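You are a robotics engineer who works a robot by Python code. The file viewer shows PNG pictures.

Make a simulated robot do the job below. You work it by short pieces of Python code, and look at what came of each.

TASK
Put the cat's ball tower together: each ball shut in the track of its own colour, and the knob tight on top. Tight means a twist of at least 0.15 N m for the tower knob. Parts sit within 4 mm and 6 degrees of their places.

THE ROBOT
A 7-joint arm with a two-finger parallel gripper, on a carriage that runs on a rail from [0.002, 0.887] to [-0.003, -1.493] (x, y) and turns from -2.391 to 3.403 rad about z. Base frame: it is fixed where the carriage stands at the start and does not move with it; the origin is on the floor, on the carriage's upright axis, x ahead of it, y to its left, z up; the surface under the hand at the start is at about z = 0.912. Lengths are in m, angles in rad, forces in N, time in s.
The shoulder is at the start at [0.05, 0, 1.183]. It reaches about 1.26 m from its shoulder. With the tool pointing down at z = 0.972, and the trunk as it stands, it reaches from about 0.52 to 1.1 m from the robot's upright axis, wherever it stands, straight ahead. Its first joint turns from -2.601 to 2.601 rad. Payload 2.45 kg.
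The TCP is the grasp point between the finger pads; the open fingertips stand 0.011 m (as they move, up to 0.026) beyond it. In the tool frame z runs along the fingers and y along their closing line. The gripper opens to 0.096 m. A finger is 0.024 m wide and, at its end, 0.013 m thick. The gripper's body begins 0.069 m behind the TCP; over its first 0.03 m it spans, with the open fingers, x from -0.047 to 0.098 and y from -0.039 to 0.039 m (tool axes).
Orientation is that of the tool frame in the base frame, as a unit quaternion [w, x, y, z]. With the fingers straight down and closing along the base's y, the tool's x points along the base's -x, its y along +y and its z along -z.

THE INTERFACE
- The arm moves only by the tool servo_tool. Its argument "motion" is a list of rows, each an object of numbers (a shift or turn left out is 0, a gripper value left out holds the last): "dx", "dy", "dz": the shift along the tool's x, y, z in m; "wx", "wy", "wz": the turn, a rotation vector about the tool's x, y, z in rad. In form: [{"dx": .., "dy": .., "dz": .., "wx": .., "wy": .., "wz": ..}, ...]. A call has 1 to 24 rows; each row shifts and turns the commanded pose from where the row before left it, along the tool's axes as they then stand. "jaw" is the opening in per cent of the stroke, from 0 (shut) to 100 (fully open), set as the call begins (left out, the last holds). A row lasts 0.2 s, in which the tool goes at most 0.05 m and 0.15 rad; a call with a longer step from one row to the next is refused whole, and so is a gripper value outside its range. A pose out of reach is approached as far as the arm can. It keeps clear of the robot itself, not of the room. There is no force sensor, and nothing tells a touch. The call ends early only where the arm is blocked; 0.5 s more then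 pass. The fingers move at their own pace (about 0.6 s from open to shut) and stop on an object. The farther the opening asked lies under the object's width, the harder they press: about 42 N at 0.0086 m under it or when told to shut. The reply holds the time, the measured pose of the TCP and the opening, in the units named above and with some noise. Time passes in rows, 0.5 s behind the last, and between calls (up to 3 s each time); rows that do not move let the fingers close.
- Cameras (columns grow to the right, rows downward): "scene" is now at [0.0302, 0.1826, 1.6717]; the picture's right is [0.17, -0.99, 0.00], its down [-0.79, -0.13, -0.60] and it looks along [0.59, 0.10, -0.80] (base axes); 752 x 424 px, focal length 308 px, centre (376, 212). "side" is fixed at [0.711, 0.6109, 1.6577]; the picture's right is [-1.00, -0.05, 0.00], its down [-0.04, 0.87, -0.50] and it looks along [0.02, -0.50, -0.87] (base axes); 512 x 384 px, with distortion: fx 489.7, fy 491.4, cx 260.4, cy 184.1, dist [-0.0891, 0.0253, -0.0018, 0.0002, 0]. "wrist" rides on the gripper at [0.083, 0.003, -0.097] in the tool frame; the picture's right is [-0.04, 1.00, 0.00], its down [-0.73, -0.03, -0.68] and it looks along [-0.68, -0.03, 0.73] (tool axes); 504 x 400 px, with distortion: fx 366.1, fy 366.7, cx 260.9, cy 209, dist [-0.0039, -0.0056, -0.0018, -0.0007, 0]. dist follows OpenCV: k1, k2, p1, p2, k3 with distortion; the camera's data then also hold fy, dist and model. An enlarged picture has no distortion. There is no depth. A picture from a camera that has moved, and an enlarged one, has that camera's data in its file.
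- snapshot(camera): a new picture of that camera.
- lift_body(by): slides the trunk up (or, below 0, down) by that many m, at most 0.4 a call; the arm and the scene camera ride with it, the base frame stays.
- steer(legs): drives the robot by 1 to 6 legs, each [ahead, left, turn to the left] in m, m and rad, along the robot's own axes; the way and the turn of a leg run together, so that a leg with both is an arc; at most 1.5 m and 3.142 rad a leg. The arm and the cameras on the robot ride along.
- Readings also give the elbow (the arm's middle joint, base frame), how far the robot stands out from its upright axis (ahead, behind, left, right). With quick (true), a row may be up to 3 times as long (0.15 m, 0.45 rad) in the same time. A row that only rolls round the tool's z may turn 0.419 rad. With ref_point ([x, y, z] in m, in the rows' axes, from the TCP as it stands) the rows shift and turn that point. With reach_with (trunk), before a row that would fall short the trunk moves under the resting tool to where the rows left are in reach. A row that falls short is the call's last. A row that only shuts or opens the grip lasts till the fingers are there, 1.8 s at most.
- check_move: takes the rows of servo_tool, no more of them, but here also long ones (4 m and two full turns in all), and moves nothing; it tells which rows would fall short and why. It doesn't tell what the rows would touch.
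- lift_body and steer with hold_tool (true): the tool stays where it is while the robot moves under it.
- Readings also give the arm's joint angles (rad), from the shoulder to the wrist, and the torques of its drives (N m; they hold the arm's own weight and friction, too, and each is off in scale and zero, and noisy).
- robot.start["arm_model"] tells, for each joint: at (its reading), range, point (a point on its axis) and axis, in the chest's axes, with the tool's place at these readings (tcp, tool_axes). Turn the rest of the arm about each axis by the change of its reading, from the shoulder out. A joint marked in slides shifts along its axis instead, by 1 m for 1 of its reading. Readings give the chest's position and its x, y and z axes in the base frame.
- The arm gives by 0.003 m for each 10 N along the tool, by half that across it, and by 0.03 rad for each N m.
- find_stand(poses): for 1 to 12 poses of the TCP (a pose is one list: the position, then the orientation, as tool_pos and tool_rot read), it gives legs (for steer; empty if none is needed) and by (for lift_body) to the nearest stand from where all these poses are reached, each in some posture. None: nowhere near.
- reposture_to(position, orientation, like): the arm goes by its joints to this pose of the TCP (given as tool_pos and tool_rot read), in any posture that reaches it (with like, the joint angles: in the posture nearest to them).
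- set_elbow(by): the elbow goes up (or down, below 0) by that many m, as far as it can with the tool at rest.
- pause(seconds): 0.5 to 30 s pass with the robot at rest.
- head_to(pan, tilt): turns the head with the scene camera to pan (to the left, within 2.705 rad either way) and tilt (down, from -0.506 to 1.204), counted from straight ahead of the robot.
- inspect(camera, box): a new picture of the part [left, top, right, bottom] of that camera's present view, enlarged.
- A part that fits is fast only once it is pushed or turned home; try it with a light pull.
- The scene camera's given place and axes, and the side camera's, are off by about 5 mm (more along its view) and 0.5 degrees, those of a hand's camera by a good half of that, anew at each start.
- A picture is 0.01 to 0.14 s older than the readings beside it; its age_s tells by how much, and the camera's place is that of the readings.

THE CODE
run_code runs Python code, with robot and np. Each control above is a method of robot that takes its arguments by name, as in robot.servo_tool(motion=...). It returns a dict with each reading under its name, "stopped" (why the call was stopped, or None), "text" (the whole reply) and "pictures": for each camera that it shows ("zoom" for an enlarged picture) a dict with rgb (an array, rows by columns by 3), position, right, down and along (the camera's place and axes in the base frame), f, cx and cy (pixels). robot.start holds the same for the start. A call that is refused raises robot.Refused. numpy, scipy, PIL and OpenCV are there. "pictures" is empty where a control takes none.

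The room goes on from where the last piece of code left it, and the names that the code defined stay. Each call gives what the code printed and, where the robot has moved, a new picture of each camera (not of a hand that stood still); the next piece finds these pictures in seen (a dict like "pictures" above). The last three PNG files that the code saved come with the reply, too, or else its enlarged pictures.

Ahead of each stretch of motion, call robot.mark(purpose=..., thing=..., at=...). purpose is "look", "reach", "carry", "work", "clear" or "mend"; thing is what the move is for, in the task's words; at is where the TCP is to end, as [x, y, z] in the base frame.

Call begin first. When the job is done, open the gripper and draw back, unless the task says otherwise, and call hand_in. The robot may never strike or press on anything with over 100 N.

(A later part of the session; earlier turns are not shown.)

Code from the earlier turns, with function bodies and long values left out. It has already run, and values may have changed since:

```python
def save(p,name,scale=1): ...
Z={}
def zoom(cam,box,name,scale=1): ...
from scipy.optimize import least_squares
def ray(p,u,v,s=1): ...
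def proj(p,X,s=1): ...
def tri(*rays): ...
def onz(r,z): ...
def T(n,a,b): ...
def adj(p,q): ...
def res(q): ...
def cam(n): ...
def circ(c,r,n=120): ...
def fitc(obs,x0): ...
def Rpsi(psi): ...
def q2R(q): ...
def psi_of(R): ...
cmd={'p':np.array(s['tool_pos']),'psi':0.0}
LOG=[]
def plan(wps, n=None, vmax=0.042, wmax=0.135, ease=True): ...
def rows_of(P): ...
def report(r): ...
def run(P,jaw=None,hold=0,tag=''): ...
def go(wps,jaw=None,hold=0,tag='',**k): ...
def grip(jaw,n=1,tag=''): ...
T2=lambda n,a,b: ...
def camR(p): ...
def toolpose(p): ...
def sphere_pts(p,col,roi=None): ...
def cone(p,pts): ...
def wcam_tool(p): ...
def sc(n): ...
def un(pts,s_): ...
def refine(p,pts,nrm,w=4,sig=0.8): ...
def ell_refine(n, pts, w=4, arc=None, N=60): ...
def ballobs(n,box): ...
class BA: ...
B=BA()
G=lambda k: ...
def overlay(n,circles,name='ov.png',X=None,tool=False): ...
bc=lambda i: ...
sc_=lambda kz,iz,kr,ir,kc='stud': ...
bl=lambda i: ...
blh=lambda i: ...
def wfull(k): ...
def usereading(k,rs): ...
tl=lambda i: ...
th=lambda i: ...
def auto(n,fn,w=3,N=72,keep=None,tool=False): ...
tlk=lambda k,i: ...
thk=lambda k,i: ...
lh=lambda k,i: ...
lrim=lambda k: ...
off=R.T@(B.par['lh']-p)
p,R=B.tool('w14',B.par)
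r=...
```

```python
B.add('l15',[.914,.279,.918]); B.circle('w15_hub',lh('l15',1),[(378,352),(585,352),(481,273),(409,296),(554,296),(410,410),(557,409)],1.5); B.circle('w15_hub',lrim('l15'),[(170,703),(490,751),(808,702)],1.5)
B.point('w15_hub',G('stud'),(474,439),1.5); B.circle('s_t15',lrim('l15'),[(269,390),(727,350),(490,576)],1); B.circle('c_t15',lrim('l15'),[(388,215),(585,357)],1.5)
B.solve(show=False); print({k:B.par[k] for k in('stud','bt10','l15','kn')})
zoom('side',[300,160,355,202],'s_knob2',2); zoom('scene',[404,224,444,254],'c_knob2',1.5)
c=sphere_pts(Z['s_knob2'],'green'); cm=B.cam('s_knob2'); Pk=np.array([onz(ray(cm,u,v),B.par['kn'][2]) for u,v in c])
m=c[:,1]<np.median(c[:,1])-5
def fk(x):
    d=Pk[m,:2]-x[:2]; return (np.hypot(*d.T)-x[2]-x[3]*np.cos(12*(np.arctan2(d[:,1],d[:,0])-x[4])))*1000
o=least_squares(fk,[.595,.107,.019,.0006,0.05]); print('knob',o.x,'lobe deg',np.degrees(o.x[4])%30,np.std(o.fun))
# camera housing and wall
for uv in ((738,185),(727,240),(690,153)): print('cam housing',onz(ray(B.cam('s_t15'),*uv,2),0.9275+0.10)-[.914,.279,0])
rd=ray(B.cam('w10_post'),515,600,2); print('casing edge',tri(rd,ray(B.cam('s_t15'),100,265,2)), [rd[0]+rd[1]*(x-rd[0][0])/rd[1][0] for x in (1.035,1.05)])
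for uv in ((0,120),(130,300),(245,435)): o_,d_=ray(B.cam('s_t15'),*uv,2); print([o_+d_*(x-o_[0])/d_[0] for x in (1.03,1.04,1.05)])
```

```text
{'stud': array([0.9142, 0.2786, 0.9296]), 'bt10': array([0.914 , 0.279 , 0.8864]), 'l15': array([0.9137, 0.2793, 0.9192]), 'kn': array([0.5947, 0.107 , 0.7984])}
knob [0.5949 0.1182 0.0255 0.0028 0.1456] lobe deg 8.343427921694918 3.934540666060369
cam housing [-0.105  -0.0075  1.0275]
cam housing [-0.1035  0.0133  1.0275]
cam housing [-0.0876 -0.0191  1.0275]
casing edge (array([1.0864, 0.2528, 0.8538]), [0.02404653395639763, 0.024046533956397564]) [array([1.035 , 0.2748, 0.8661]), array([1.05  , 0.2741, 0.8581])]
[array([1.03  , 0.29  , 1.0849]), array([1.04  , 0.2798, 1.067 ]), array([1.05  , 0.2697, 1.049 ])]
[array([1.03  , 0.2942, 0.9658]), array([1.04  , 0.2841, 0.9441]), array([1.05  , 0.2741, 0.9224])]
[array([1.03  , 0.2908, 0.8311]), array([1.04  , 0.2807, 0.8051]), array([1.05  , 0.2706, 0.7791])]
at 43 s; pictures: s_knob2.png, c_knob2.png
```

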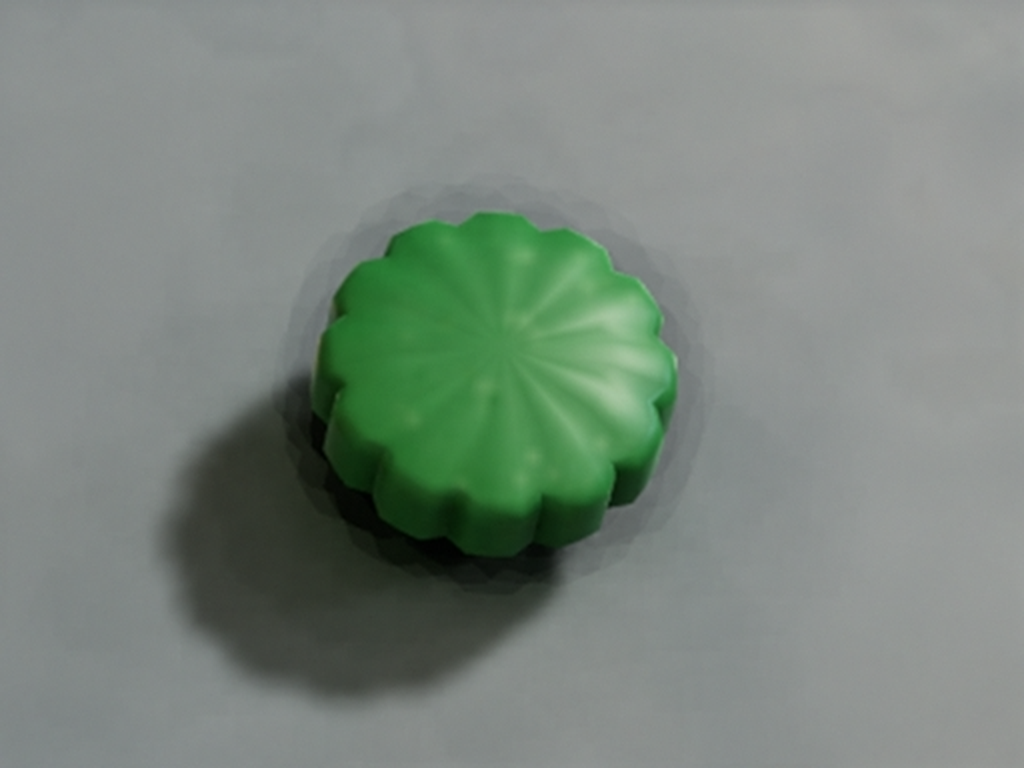

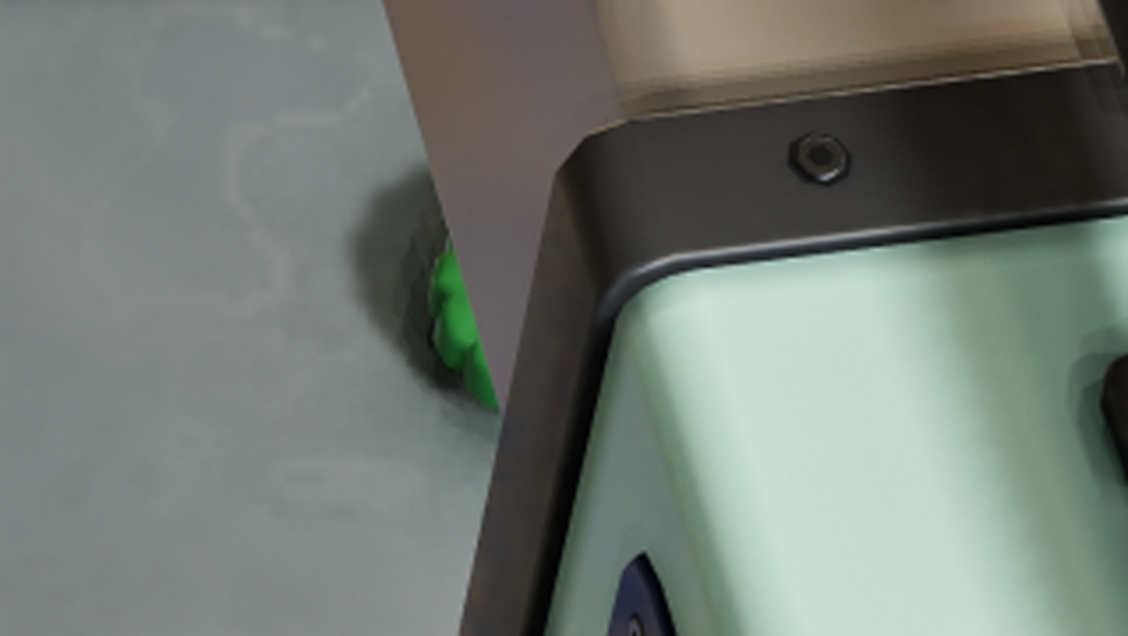

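```python
V=[(458,224),(541,231),(613,270),(661,333),(654,403),(612,463),(543,497),(463,491),(385,450),(340,391),(340,315),(385,257)]
Pk=np.array([onz(ray(B.cam('s_knob2'),u,v,2),0.7975) for u,v in V]); c=Pk.mean(0); d=Pk-c
print(c,np.hypot(d[:,0],d[:,1]),np.degrees(np.arctan2(d[:,1],d[:,0]))%30)
print(onz(ray(B.cam('s_knob2'),503,348,2),0.7975),onz(ray(B.cam('s_knob2'),503,348,2),0.800))
for uv in ((500,505),(500,555)): o_,d_=ray(B.cam('s_knob2'),*uv,2); print(o_+d_*(c[1]+.0198-o_[1])/d_[1])
for uv in ((548,392),(548,426)): o_,d_=ray(B.cam('c_knob'),*uv,1.5); print(o_+d_*(c[0]-.0198-o_[0])/d_[0])
```

```text
[0.5943 0.1066 0.7975] [0.018  0.0177 0.0178 0.0186 0.0176 0.0175 0.0179 0.0175 0.0177 0.0184 0.0183 0.0178] [13.5442 13.3382 13.2547 13.2817 14.2397 13.6389 14.0608 15.2723 13.1151 15.1022 14.1652 14.3189]
[0.5939 0.1051 0.7975] [0.5942 0.1065 0.8   ]
[0.595  0.1264 0.7997]
[0.5936 0.1264 0.7885]
[0.5745 0.1081 0.7992]
[0.5745 0.1068 0.7894]
at 43 s; pictures: none, as the robot has not moved
```

```python
robot.mark(purpose='clear',thing='lid',at=[0.88,0.27,0.955])
r=grip(64,1,'lid_release')
robot.mark(purpose='reach',thing='tower knob',at=[0.594,0.107,0.809])
r=go([(0.905,0.278,0.95,0),(0.85,0.255,0.965,12),(0.72,0.175,0.93,58),(0.615,0.118,0.875,96),(0.5955,0.1065,0.835,104),(0.595,0.1062,0.8092,104)],vmax=0.034,tag='at_knob')
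wfull('w16'); usereading('w16',[r]); zoom('wrist',[160,90,360,280],'w16_kn',2)
zoom('side',[85,175,235,323],'s_t16',2); zoom('scene',[350,125,425,195],'c_t16',1.5)
```

```text
t 44.1 pos [0.913, 0.2802, 0.9243] err mm [-1.   1.1 -0.2] psi -0.1 roterr [ 0.002 -0.004 -0.002] open 0.0615 stopped None
   q [-0.314, 1.524, 0.222, 0.227, -0.002, -1.522, 0.316] tau [-0.19, 35.21, -1.34, -1.43, 0.12, -0.09, 0.01] chest [0.0011, -0.0008, 1.1834]
t 48.0 pos [0.5959, 0.106, 0.8102] err mm [ 0.9 -0.2  1. ] psi 104.1 roterr [ 0.0044 -0.0009  0.0023] open 0.0615 stopped None
   q [-0.192, 1.297, 0.056, 0.061, 0.002, -1.295, -1.627] tau [-0.66, 20.31, -10.27, -6.86, 0.02, 0.07, 0.08] chest [0.001, -0.0008, 1.1835]
w16 cam-derived tcp [0.5941 0.1074 0.8118] err [-0.9  1.2  2.6] tilt [0.0009 0.0006 0.0027]
at 48 s; pictures: scene, wrist, side, w16_kn.png, s_t16.png, c_t16.png
```

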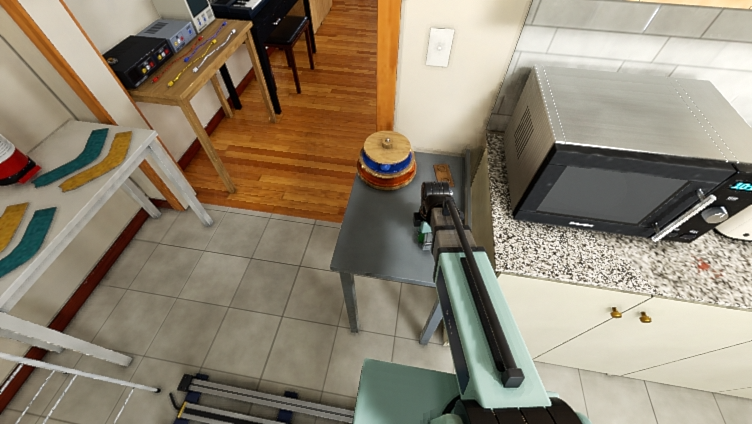

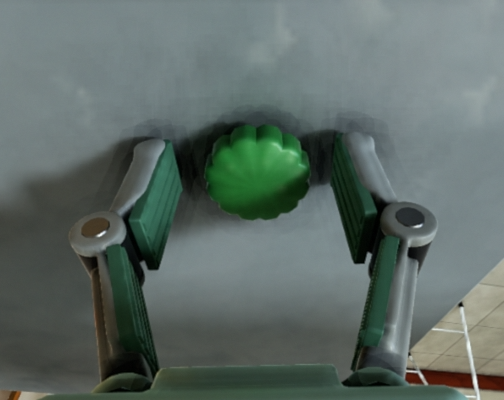

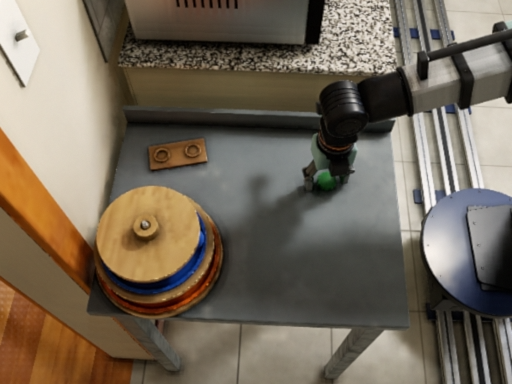

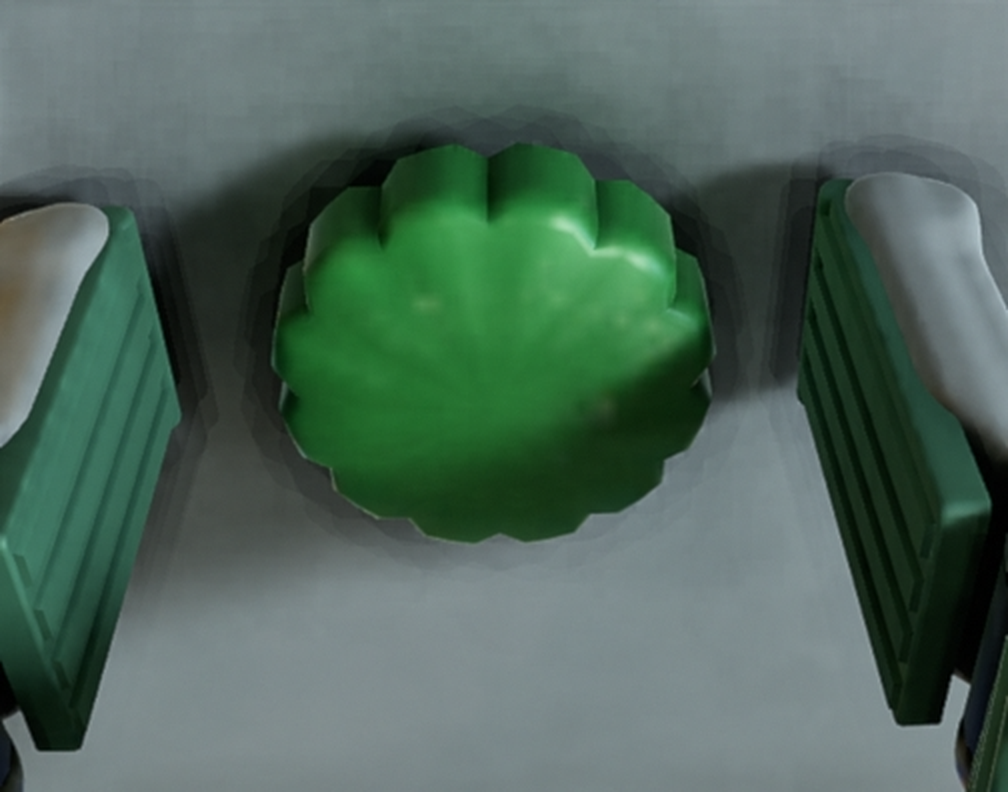

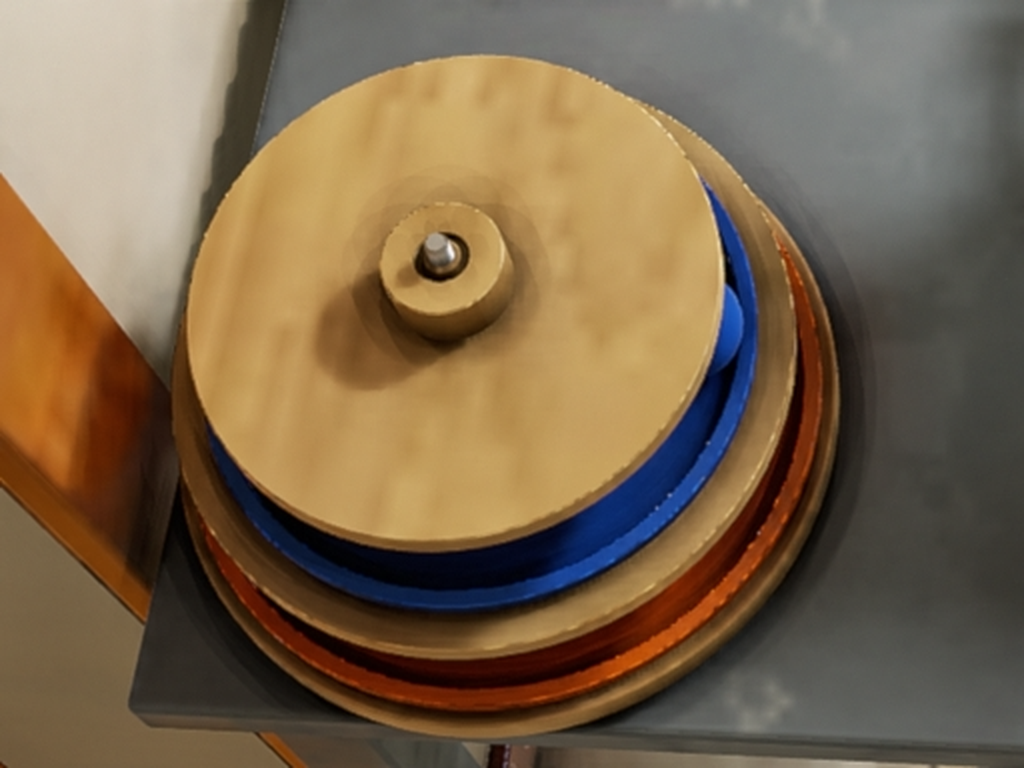

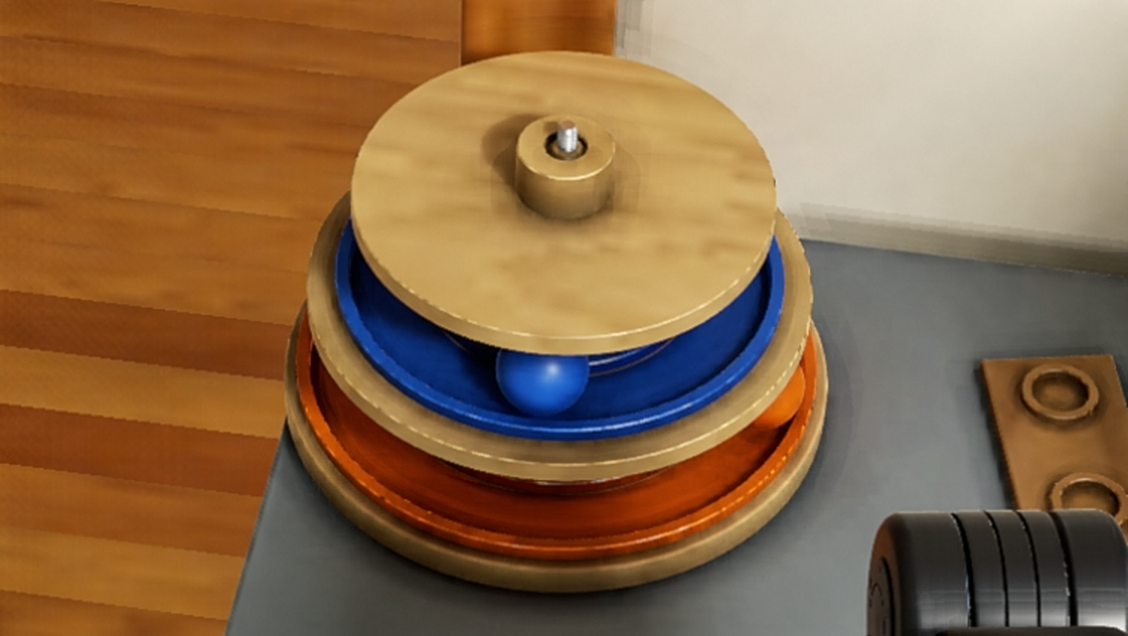

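```python
B.add('kv',[.5943,.1066,.7975,.0179,np.radians(14)])
def valley(k,i): return lambda X:np.array([X[k][0]+X['kv'][3]*np.cos(X[k][-1]+i*np.pi/6),X[k][1]+X['kv'][3]*np.sin(X[k][-1]+i*np.pi/6),X[k][2]])
def addvalleys(n,k,V,sig):
    for uv in V:
        P_=onz(ray(B.cam(n),*uv,sc(n)),B.par[k][2]); i=round((np.arctan2(P_[1]-B.par[k][1],P_[0]-B.par[k][0])-B.par[k][-1])/(np.pi/6)); B.point(n,valley(k,i),uv,sig)
addvalleys('s_knob2','kv',V,2.5)
addvalleys('w16_kn','kv',[(490,222),(383,247),(307,312),(289,391),(331,468),(411,518),(499,533),(590,514),(665,459),(697,384),(670,307),(595,249)],2)
addvalleys('c_knob','kv',[(548,190),(599,200),(647,229),(681,279),(667,333),(635,372),(580,388),(522,378),(468,346),(442,300),(490,205)],3)
zoom('scene',[378,134,398,154],'c_stud16',1.5); zoom('side',[130,210,162,238],'s_stud16',2)
B.solve(show=False); p,R=B.tool('w16',B.par); print(B.par['kv'],p,'in tool',R.T@(B.par['kv'][:3]-p),B.par['wrist'],B.sd['wrist'])
```

```text
[0.594  0.1074 0.799  0.0181 0.2343] [0.5954 0.1062 0.8107] in tool [-0.0016  0.0011  0.0117] [ 0.0016  0.0025  0.0002 -0.0052  0.0053  0.0004] [0.0005 0.0003 0.0015 0.0018 0.0022 0.0021]
at 48 s; pictures: c_stud16.png, s_stud16.png
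```

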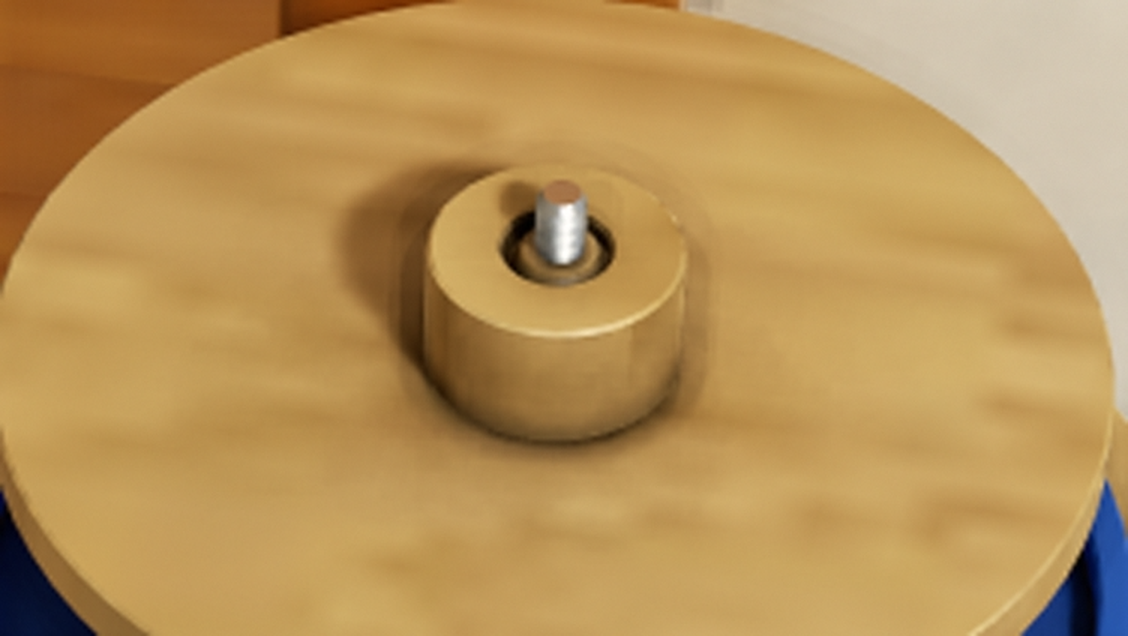

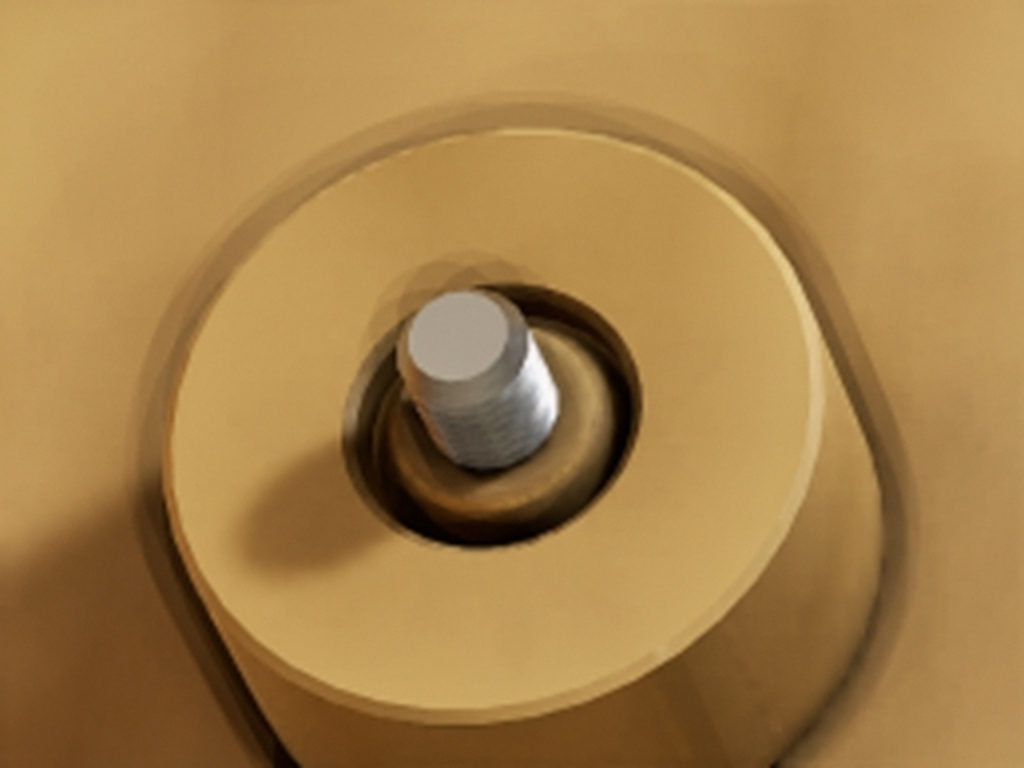

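```python
B.point('s_stud16',G('stud'),(458,336),1.5); B.point('c_stud16',G('stud'),(562,192),1.5)
B.add('l16',B.par['l15']); B.circle('s_stud16',lh('l16',1),[(342,425),(644,402),(510,283),(480,547)],2); B.circle('c_stud16',lh('l16',1),[(500,247),(617,247),(560,286)],1.5)
d=Rpsi(104).apply([-0.0016,0.0011,0.0005])
r=go([np.r_[cmd['p']+d,103.5]],n=1,tag='knob_centre')
r=grip(0,1,'knob_grip')
wfull('w17'); usereading('w17',[r,LOG[-2][1]]); zoom('wrist',[160,90,360,280],'w17_kn',2)
```

```text
t 48.6 pos [0.5949, 0.1065, 0.8101] err mm [ 1.4 -1.   1.4] psi 103.6 roterr [ 0.0003 -0.0028  0.0026] open 0.0615 stopped None
   q [-0.194, 1.293, 0.056, 0.061, 0.0, -1.292, -1.616] tau [-0.64, 20.17, -10.91, -7.22, 0.04, 0.08, 0.06] chest [0.001, -0.0008, 1.1835]
t 49.7 pos [0.5946, 0.1065, 0.8104] err mm [ 1.1 -1.   1.7] psi 103.6 roterr [ 0.0003 -0.0028  0.0026] open 0.0396 stopped None
   q [-0.195, 1.295, 0.056, 0.061, 0.0, -1.292, -1.616] tau [-0.22, 20.81, -10.51, -6.98, 0.06, -0.03, 0.02] chest [0.001, -0.0008, 1.1835]
w17 cam-derived tcp [0.5929 0.1087 0.8092] err [-0.7  1.3  0.5] tilt [0.0013 0.0015 0.005 ]
at 50 s; pictures: scene, wrist, side, w17_kn.png
```

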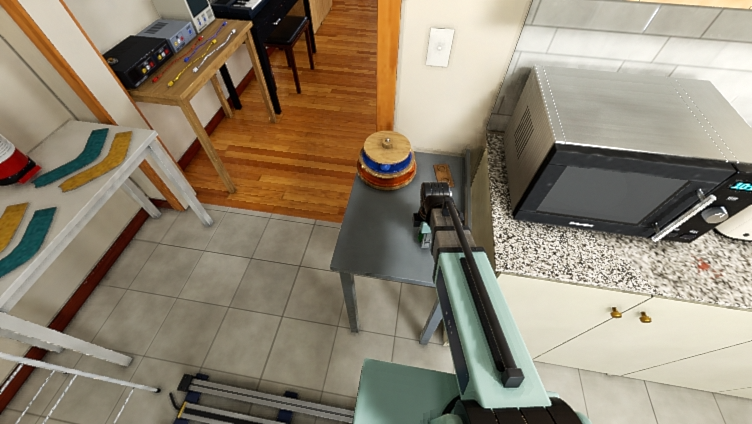

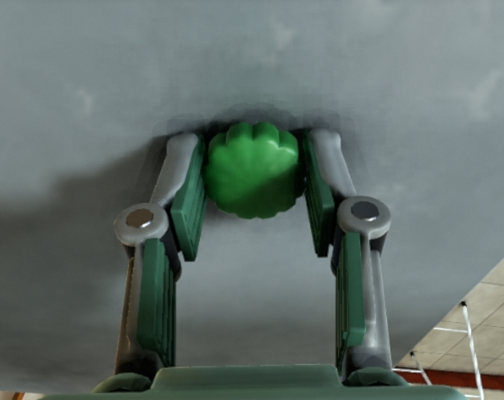

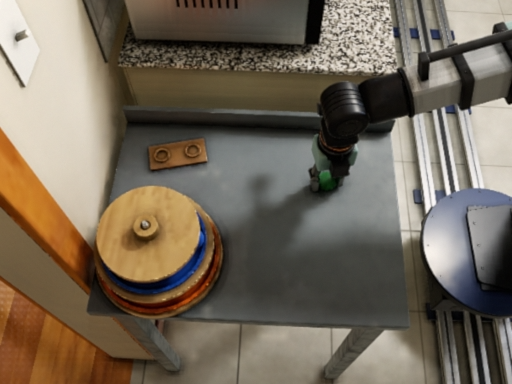

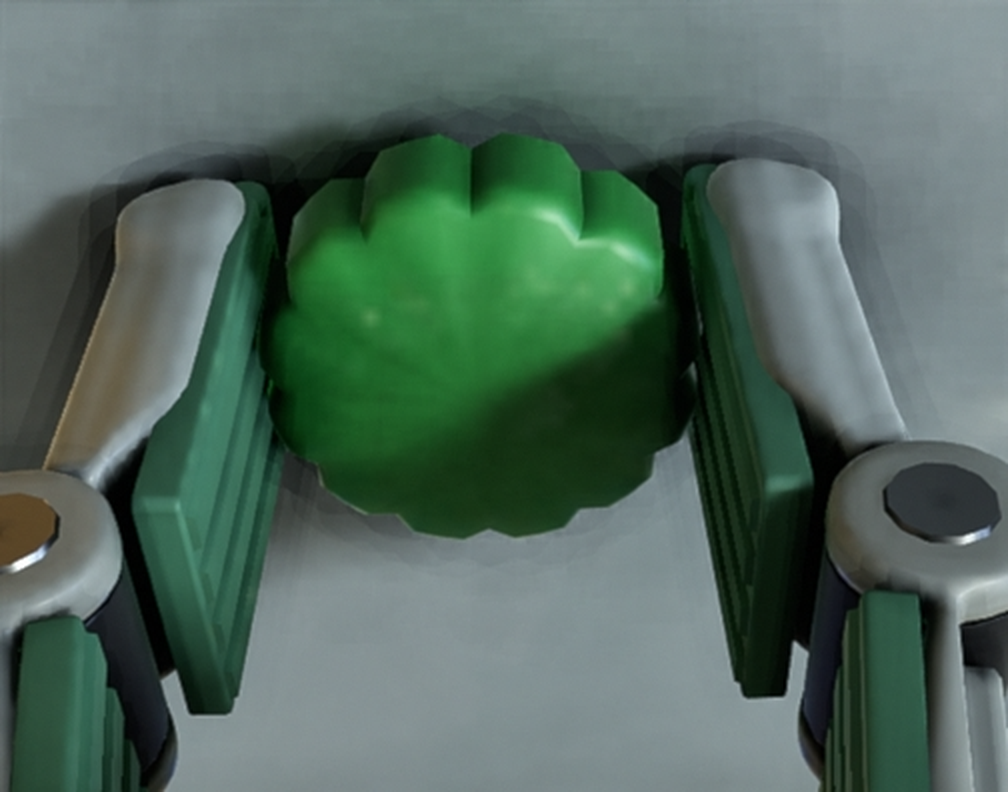

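```python
robot.mark(purpose='carry',thing='tower knob',at=[0.914,0.279,0.96])
r=go([(0.60,0.11,0.85,106),(0.68,0.155,0.935,122),(0.80,0.22,0.978,146),(0.89,0.267,0.978,161),(0.9142,0.2792,0.967,163.5)],vmax=0.032,tag='knob_above')
wfull('w18'); usereading('w18',[r]); zoom('wrist',[160,90,360,280],'w18_kn',2); save(Z['w18'],'w18.png',2)
zoom('side',[110,175,180,245],'s_t18',2); zoom('scene',[375,122,403,152],'c_t18',1.5)
```

```text
t 53.4 pos [0.9127, 0.2799, 0.9677] err mm [-1.5  0.7  0.7] psi 163.7 roterr [-0.0006 -0.004   0.0031] open 0.0396 stopped None
   q [-0.316, 1.573, 0.222, 0.225, -0.002, -1.567, -2.539] tau [-0.61, 34.53, -0.26, -0.46, 0.05, 0.08, 0.01] chest [0.0011, -0.0008, 1.1835]
w18 cam-derived tcp [0.9123 0.281  0.9682] err [-1.9  1.8  1.2] tilt [-0.0031 -0.0035  0.001 ]
at 53 s; pictures: scene, wrist, side, w18.png, s_t18.png, c_t18.png
```

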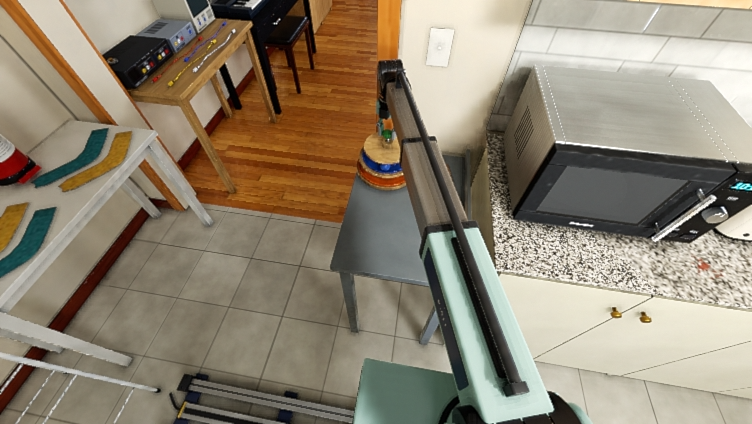

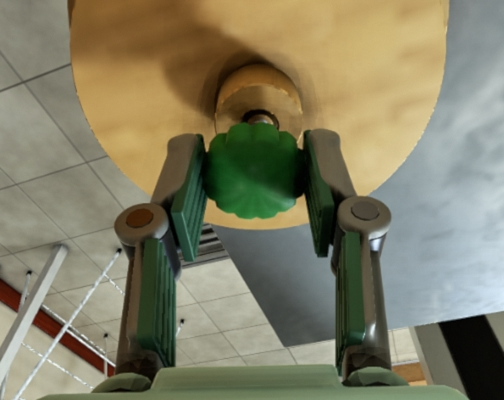

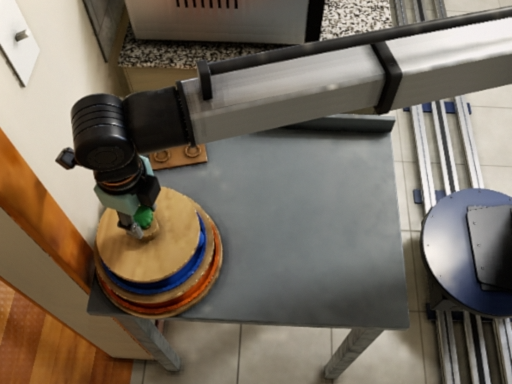

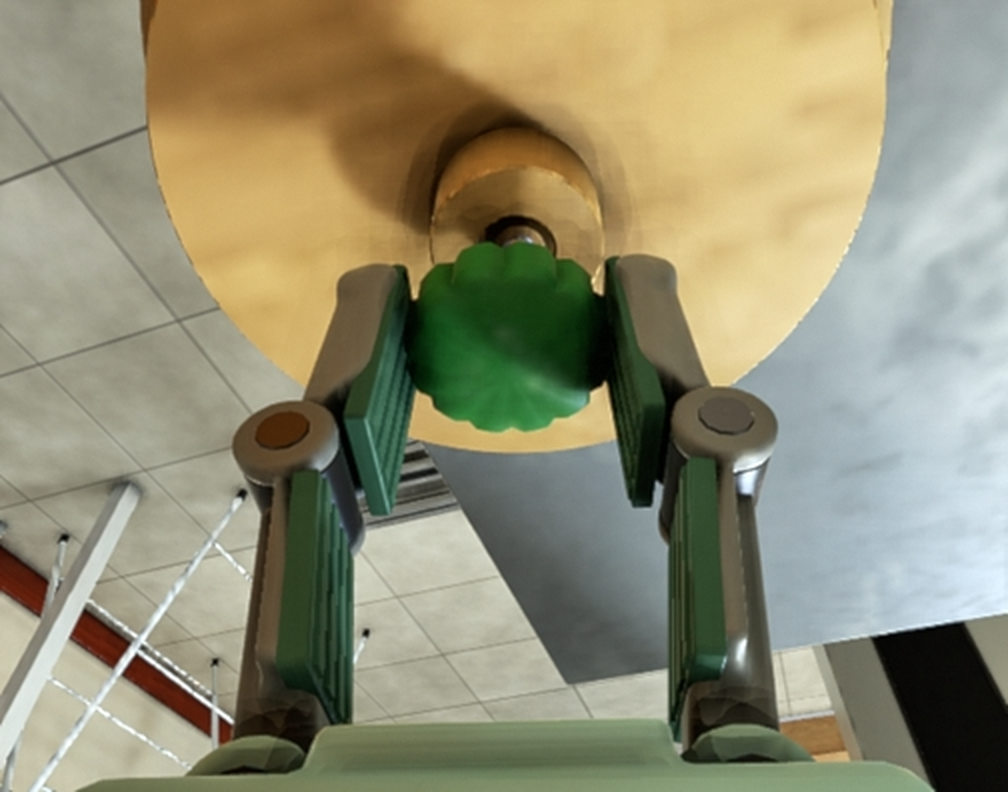

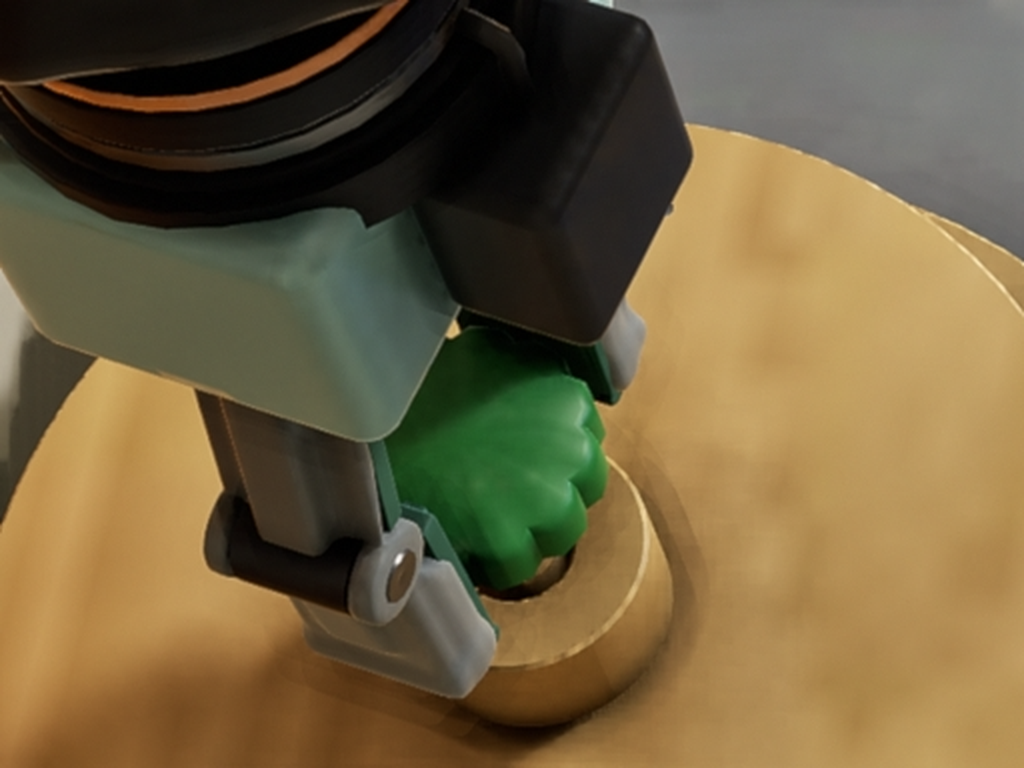

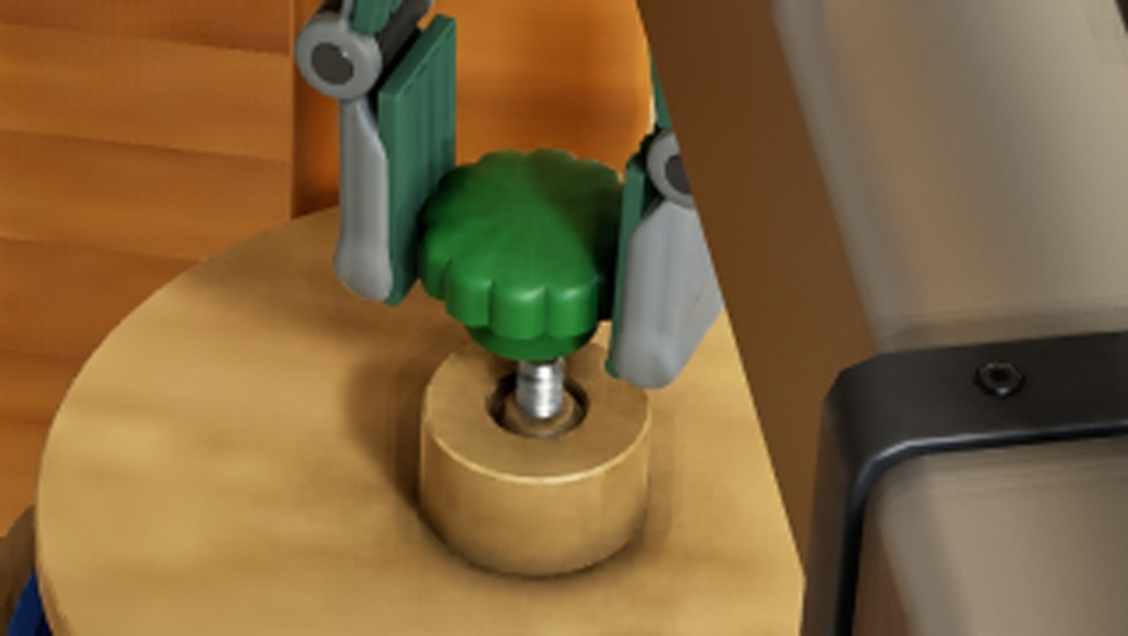

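```python
zoom('wrist',[195,55,325,160],'w18_hub',2); save(Z['w18_kn'],'w18_kn.png',2)
zoom('scene',[380,128,396,146],'c_t18b',1.5)
```

```text
at 53 s; pictures: w18_hub.png, w18_kn.png, c_t18b.png
```

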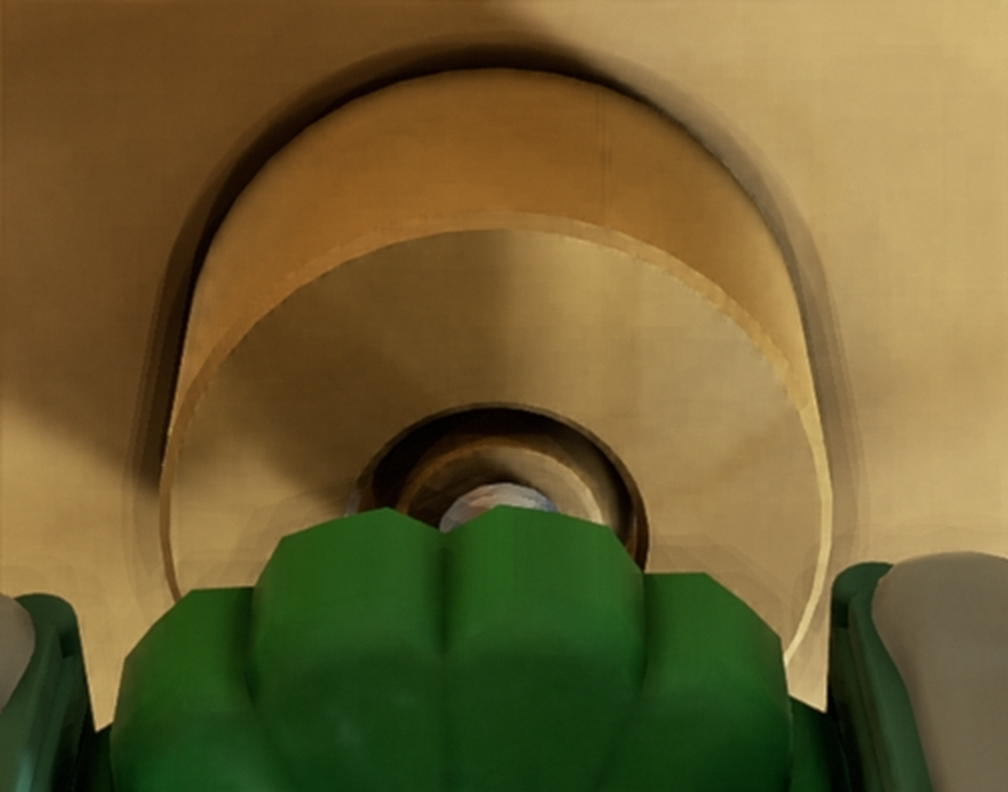

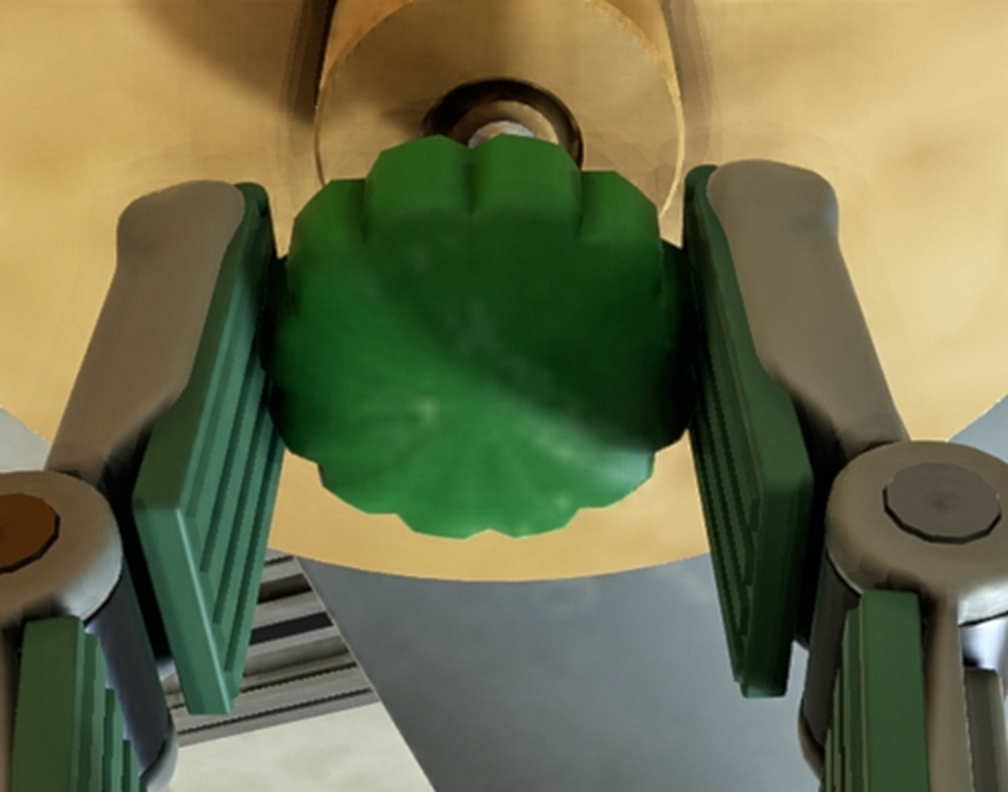

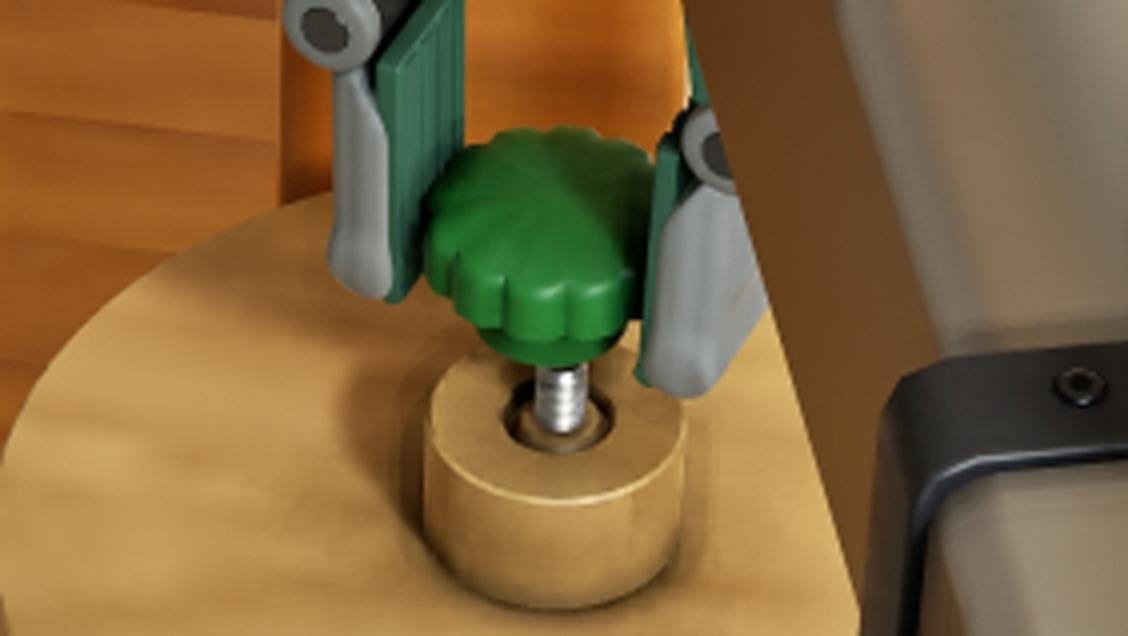

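```python
B.add('k18',[.913,.2805,.9565,np.radians(13.6)])
VK=[(471,213),(365,238),(292,304),(272,384),(319,463),(399,514),(492,529),(581,509),(653,455),(683,378),(657,299),(580,240)]
addvalleys('w18_kn','k18',VK,2)
addvalleys('c_t18b','k18',[(456,255),(506,278),(565,286),(617,273),(545,131),(488,145),(598,137)],3)
addvalleys('s_t18','k18',[(530,527),(571,479),(587,424)],3)
B.circle('w18_hub',lh('l16',1),[(495,402),(400,436),(600,441),(650,540),(358,487)],2.5)
B.circle('w18_hub',lh('l16',0),[(161,510),(832,510),(500,215),(280,290),(730,290)],3)
B.circle('w18',lrim('l16'),[(146,90),(886,90),(510,452),(222,313),(800,318)],1)
B.circle('s_t16',lrim('l16'),[(187,325),(724,285),(490,55),(420,540)],1); B.circle('c_t16',lrim('l16'),[(351,197),(776,197),(565,51),(565,338)],1)
B.circle('c_t18b',lh('l16',1),[(501,412),(617,414),(560,452)],1.5)
B.add('sb',[.9185,.0038],[.002,.0003]); B.circle('w18_hub',(lambda X:(np.r_[X['stud'][:2],X['sb'][0]],X['sb'][1])),[(505,483),(470,492),(540,493),(443,520),(557,512)],3)
B.solve(show=False); p,R=B.tool('w18',B.par); print(p,'knob',B.par['k18'],'in tool',R.T@(B.par['k18'][:3]-p),'\nstud',B.par['stud'],'lid',B.par['l16'],'knob-stud',B.par['k18'][:3]-B.par['stud'],B.par['wrist'],B.par['sb'])
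print([(n,np.round(np.abs(f_(B.par)).max(),1)) for n,f_ in B.obs[-40:] if np.abs(f_(B.par)).max()>2])
overlay('c_t18b',[(B.par['k18'][:3],.0181),(B.par['k18'][:3]-[0,0,.0207],.012),(B.par['stud'],.003),lh('l16',1)(B.par),lh('l16',0)(B.par)],'ov1.png')
overlay('s_t18',[(B.par['k18'][:3],.0181),(B.par['stud'],.003),lh('l16',1)(B.par),lh('l16',0)(B.par)],'ov2.png')
```

```text
[0.913  0.2809 0.9682] knob [0.9136 0.2808 0.958  0.229 ] in tool [ 0.0006 -0.      0.0102] 
stud [0.9138 0.2785 0.9295] lid [0.9138 0.2787 0.9189] knob-stud [-0.0002  0.0023  0.0285] [ 0.0017  0.0023  0.0004 -0.0061  0.0052 -0.0003] [0.919  0.0038]
[('pt w18_kn', np.float64(2.1))]
at 53 s; pictures: ov1.png, ov2.png
```

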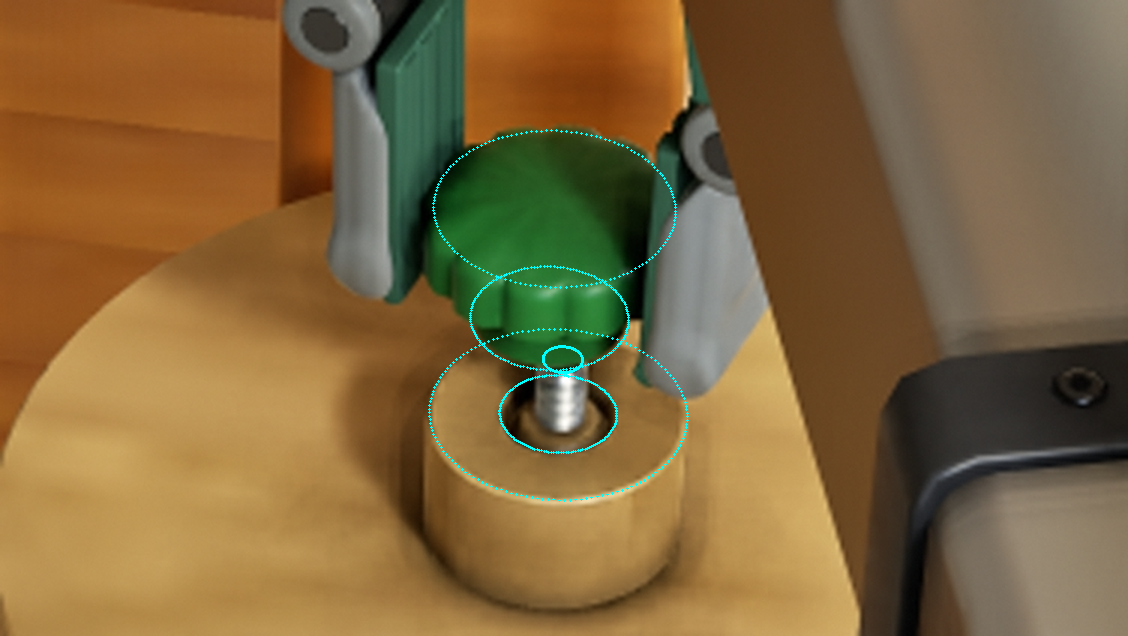

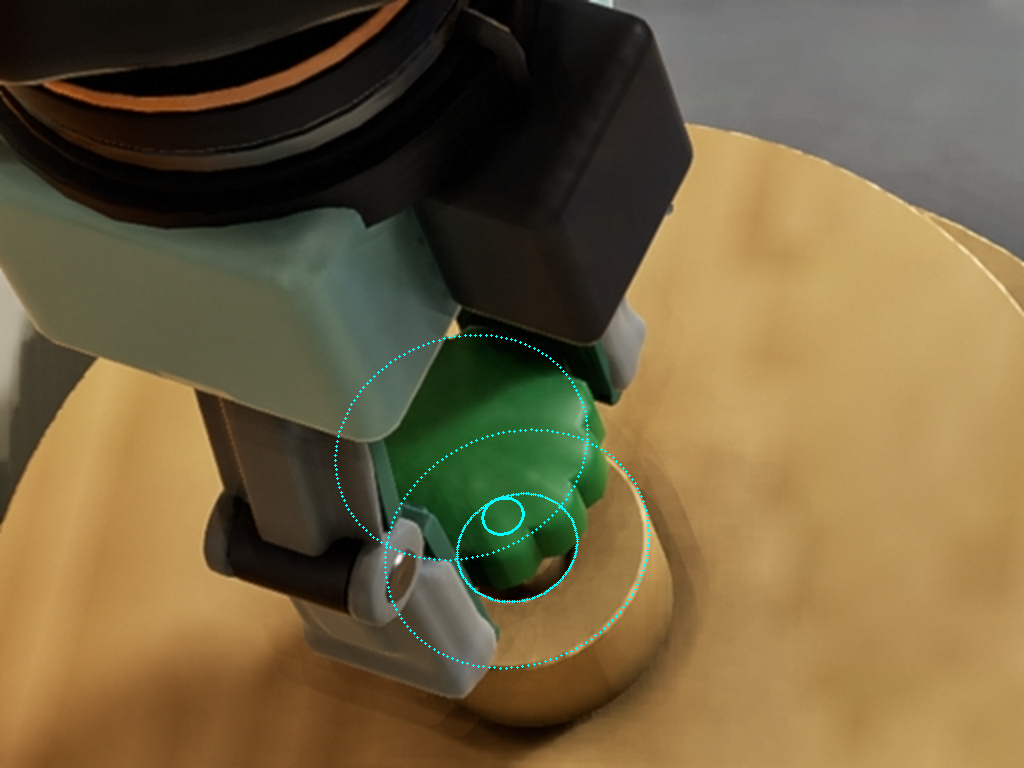

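```python
def lidfit(k,show=False):
    # lid centre (hub top) in the base frame as the wrist picture k sees it, and TCP relative to it
    B.par['tmp']=B.par['l16'].copy(); c0=B.par['tmp'].copy(); cm=B.cam(k); p,R=B.tool(k,B.par)
    keep=lambda u,v: v>8 and ((v<300 and abs(u-510)>230) or (v>440 and 430<u<600) or (v<385 and abs(u-510)>260))
    for w in (7,3):
        pts=auto(k,lrim('tmp'),w=w,N=160,keep=keep)
        D=np.array([ray(cm,u,v)[1] for u,v in pts])
        def f(x):
            Pp=cm['position']+D*((x[2]-B.par['ld'][2]-cm['position'][2])/D[:,2])[:,None]; return (np.hypot(*(Pp[:,:2]-x[:2]).T)-B.par['ld'][3])*1000
        o=least_squares(f,B.par['tmp'],loss='cauchy',f_scale=.25,x_scale=1e-3); B.par['tmp']=o.x
    if show: overlay(k,[lrim('tmp')(B.par),lh('tmp',0)(B.par)],'ovl.png')
    x=B.par.pop('tmp'); print('  lidfit n',len(pts),'med',np.round(np.median(np.abs(o.fun)),2),'tcp-lid mm',np.round((p-x)*1000,2),'knob-lid',np.round((p+R@np.array([.0006,0,.0102])-x)*1000,2)); return p-x
lidfit('w18')
r=go([(0.9142,0.2772,0.9615,163.5)],n=2,hold=1,tag='knob_tip')
wfull('w19'); usereading('w19',[r]); lidfit('w19',True); zoom('scene',[380,128,396,146],'c_t19',1.5); zoom('wrist',[195,55,325,160],'w19_hub',2)
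```

```text
lidfit n 68 med 0.17 tcp-lid mm [-0.66  2.02 49.38] knob-lid [-0.05  1.81 39.18]
t 54.3 pos [0.9122, 0.2796, 0.9632] err mm [-2.   2.4  1.7] psi 163.7 roterr [-0.0006 -0.004   0.0031] open 0.0396 stopped None
   q [-0.312, 1.566, 0.22, 0.225, -0.002, -1.56, -2.543] tau [-0.29, 34.46, -0.04, -0.84, 0.07, 0.08, 0.02] chest [0.001, -0.0008, 1.1835]
w19 cam-derived tcp [0.9133 0.2795 0.963 ] err [-0.9  2.3  1.5] tilt [-0.0048 -0.0057  0.0009]
  lidfit n 69 med 0.14 tcp-lid mm [-2.01 -0.31 43.77] knob-lid [-1.38 -0.53 33.58]
at 54 s; pictures: scene, wrist, side, ovl.png, c_t19.png, w19_hub.png
```

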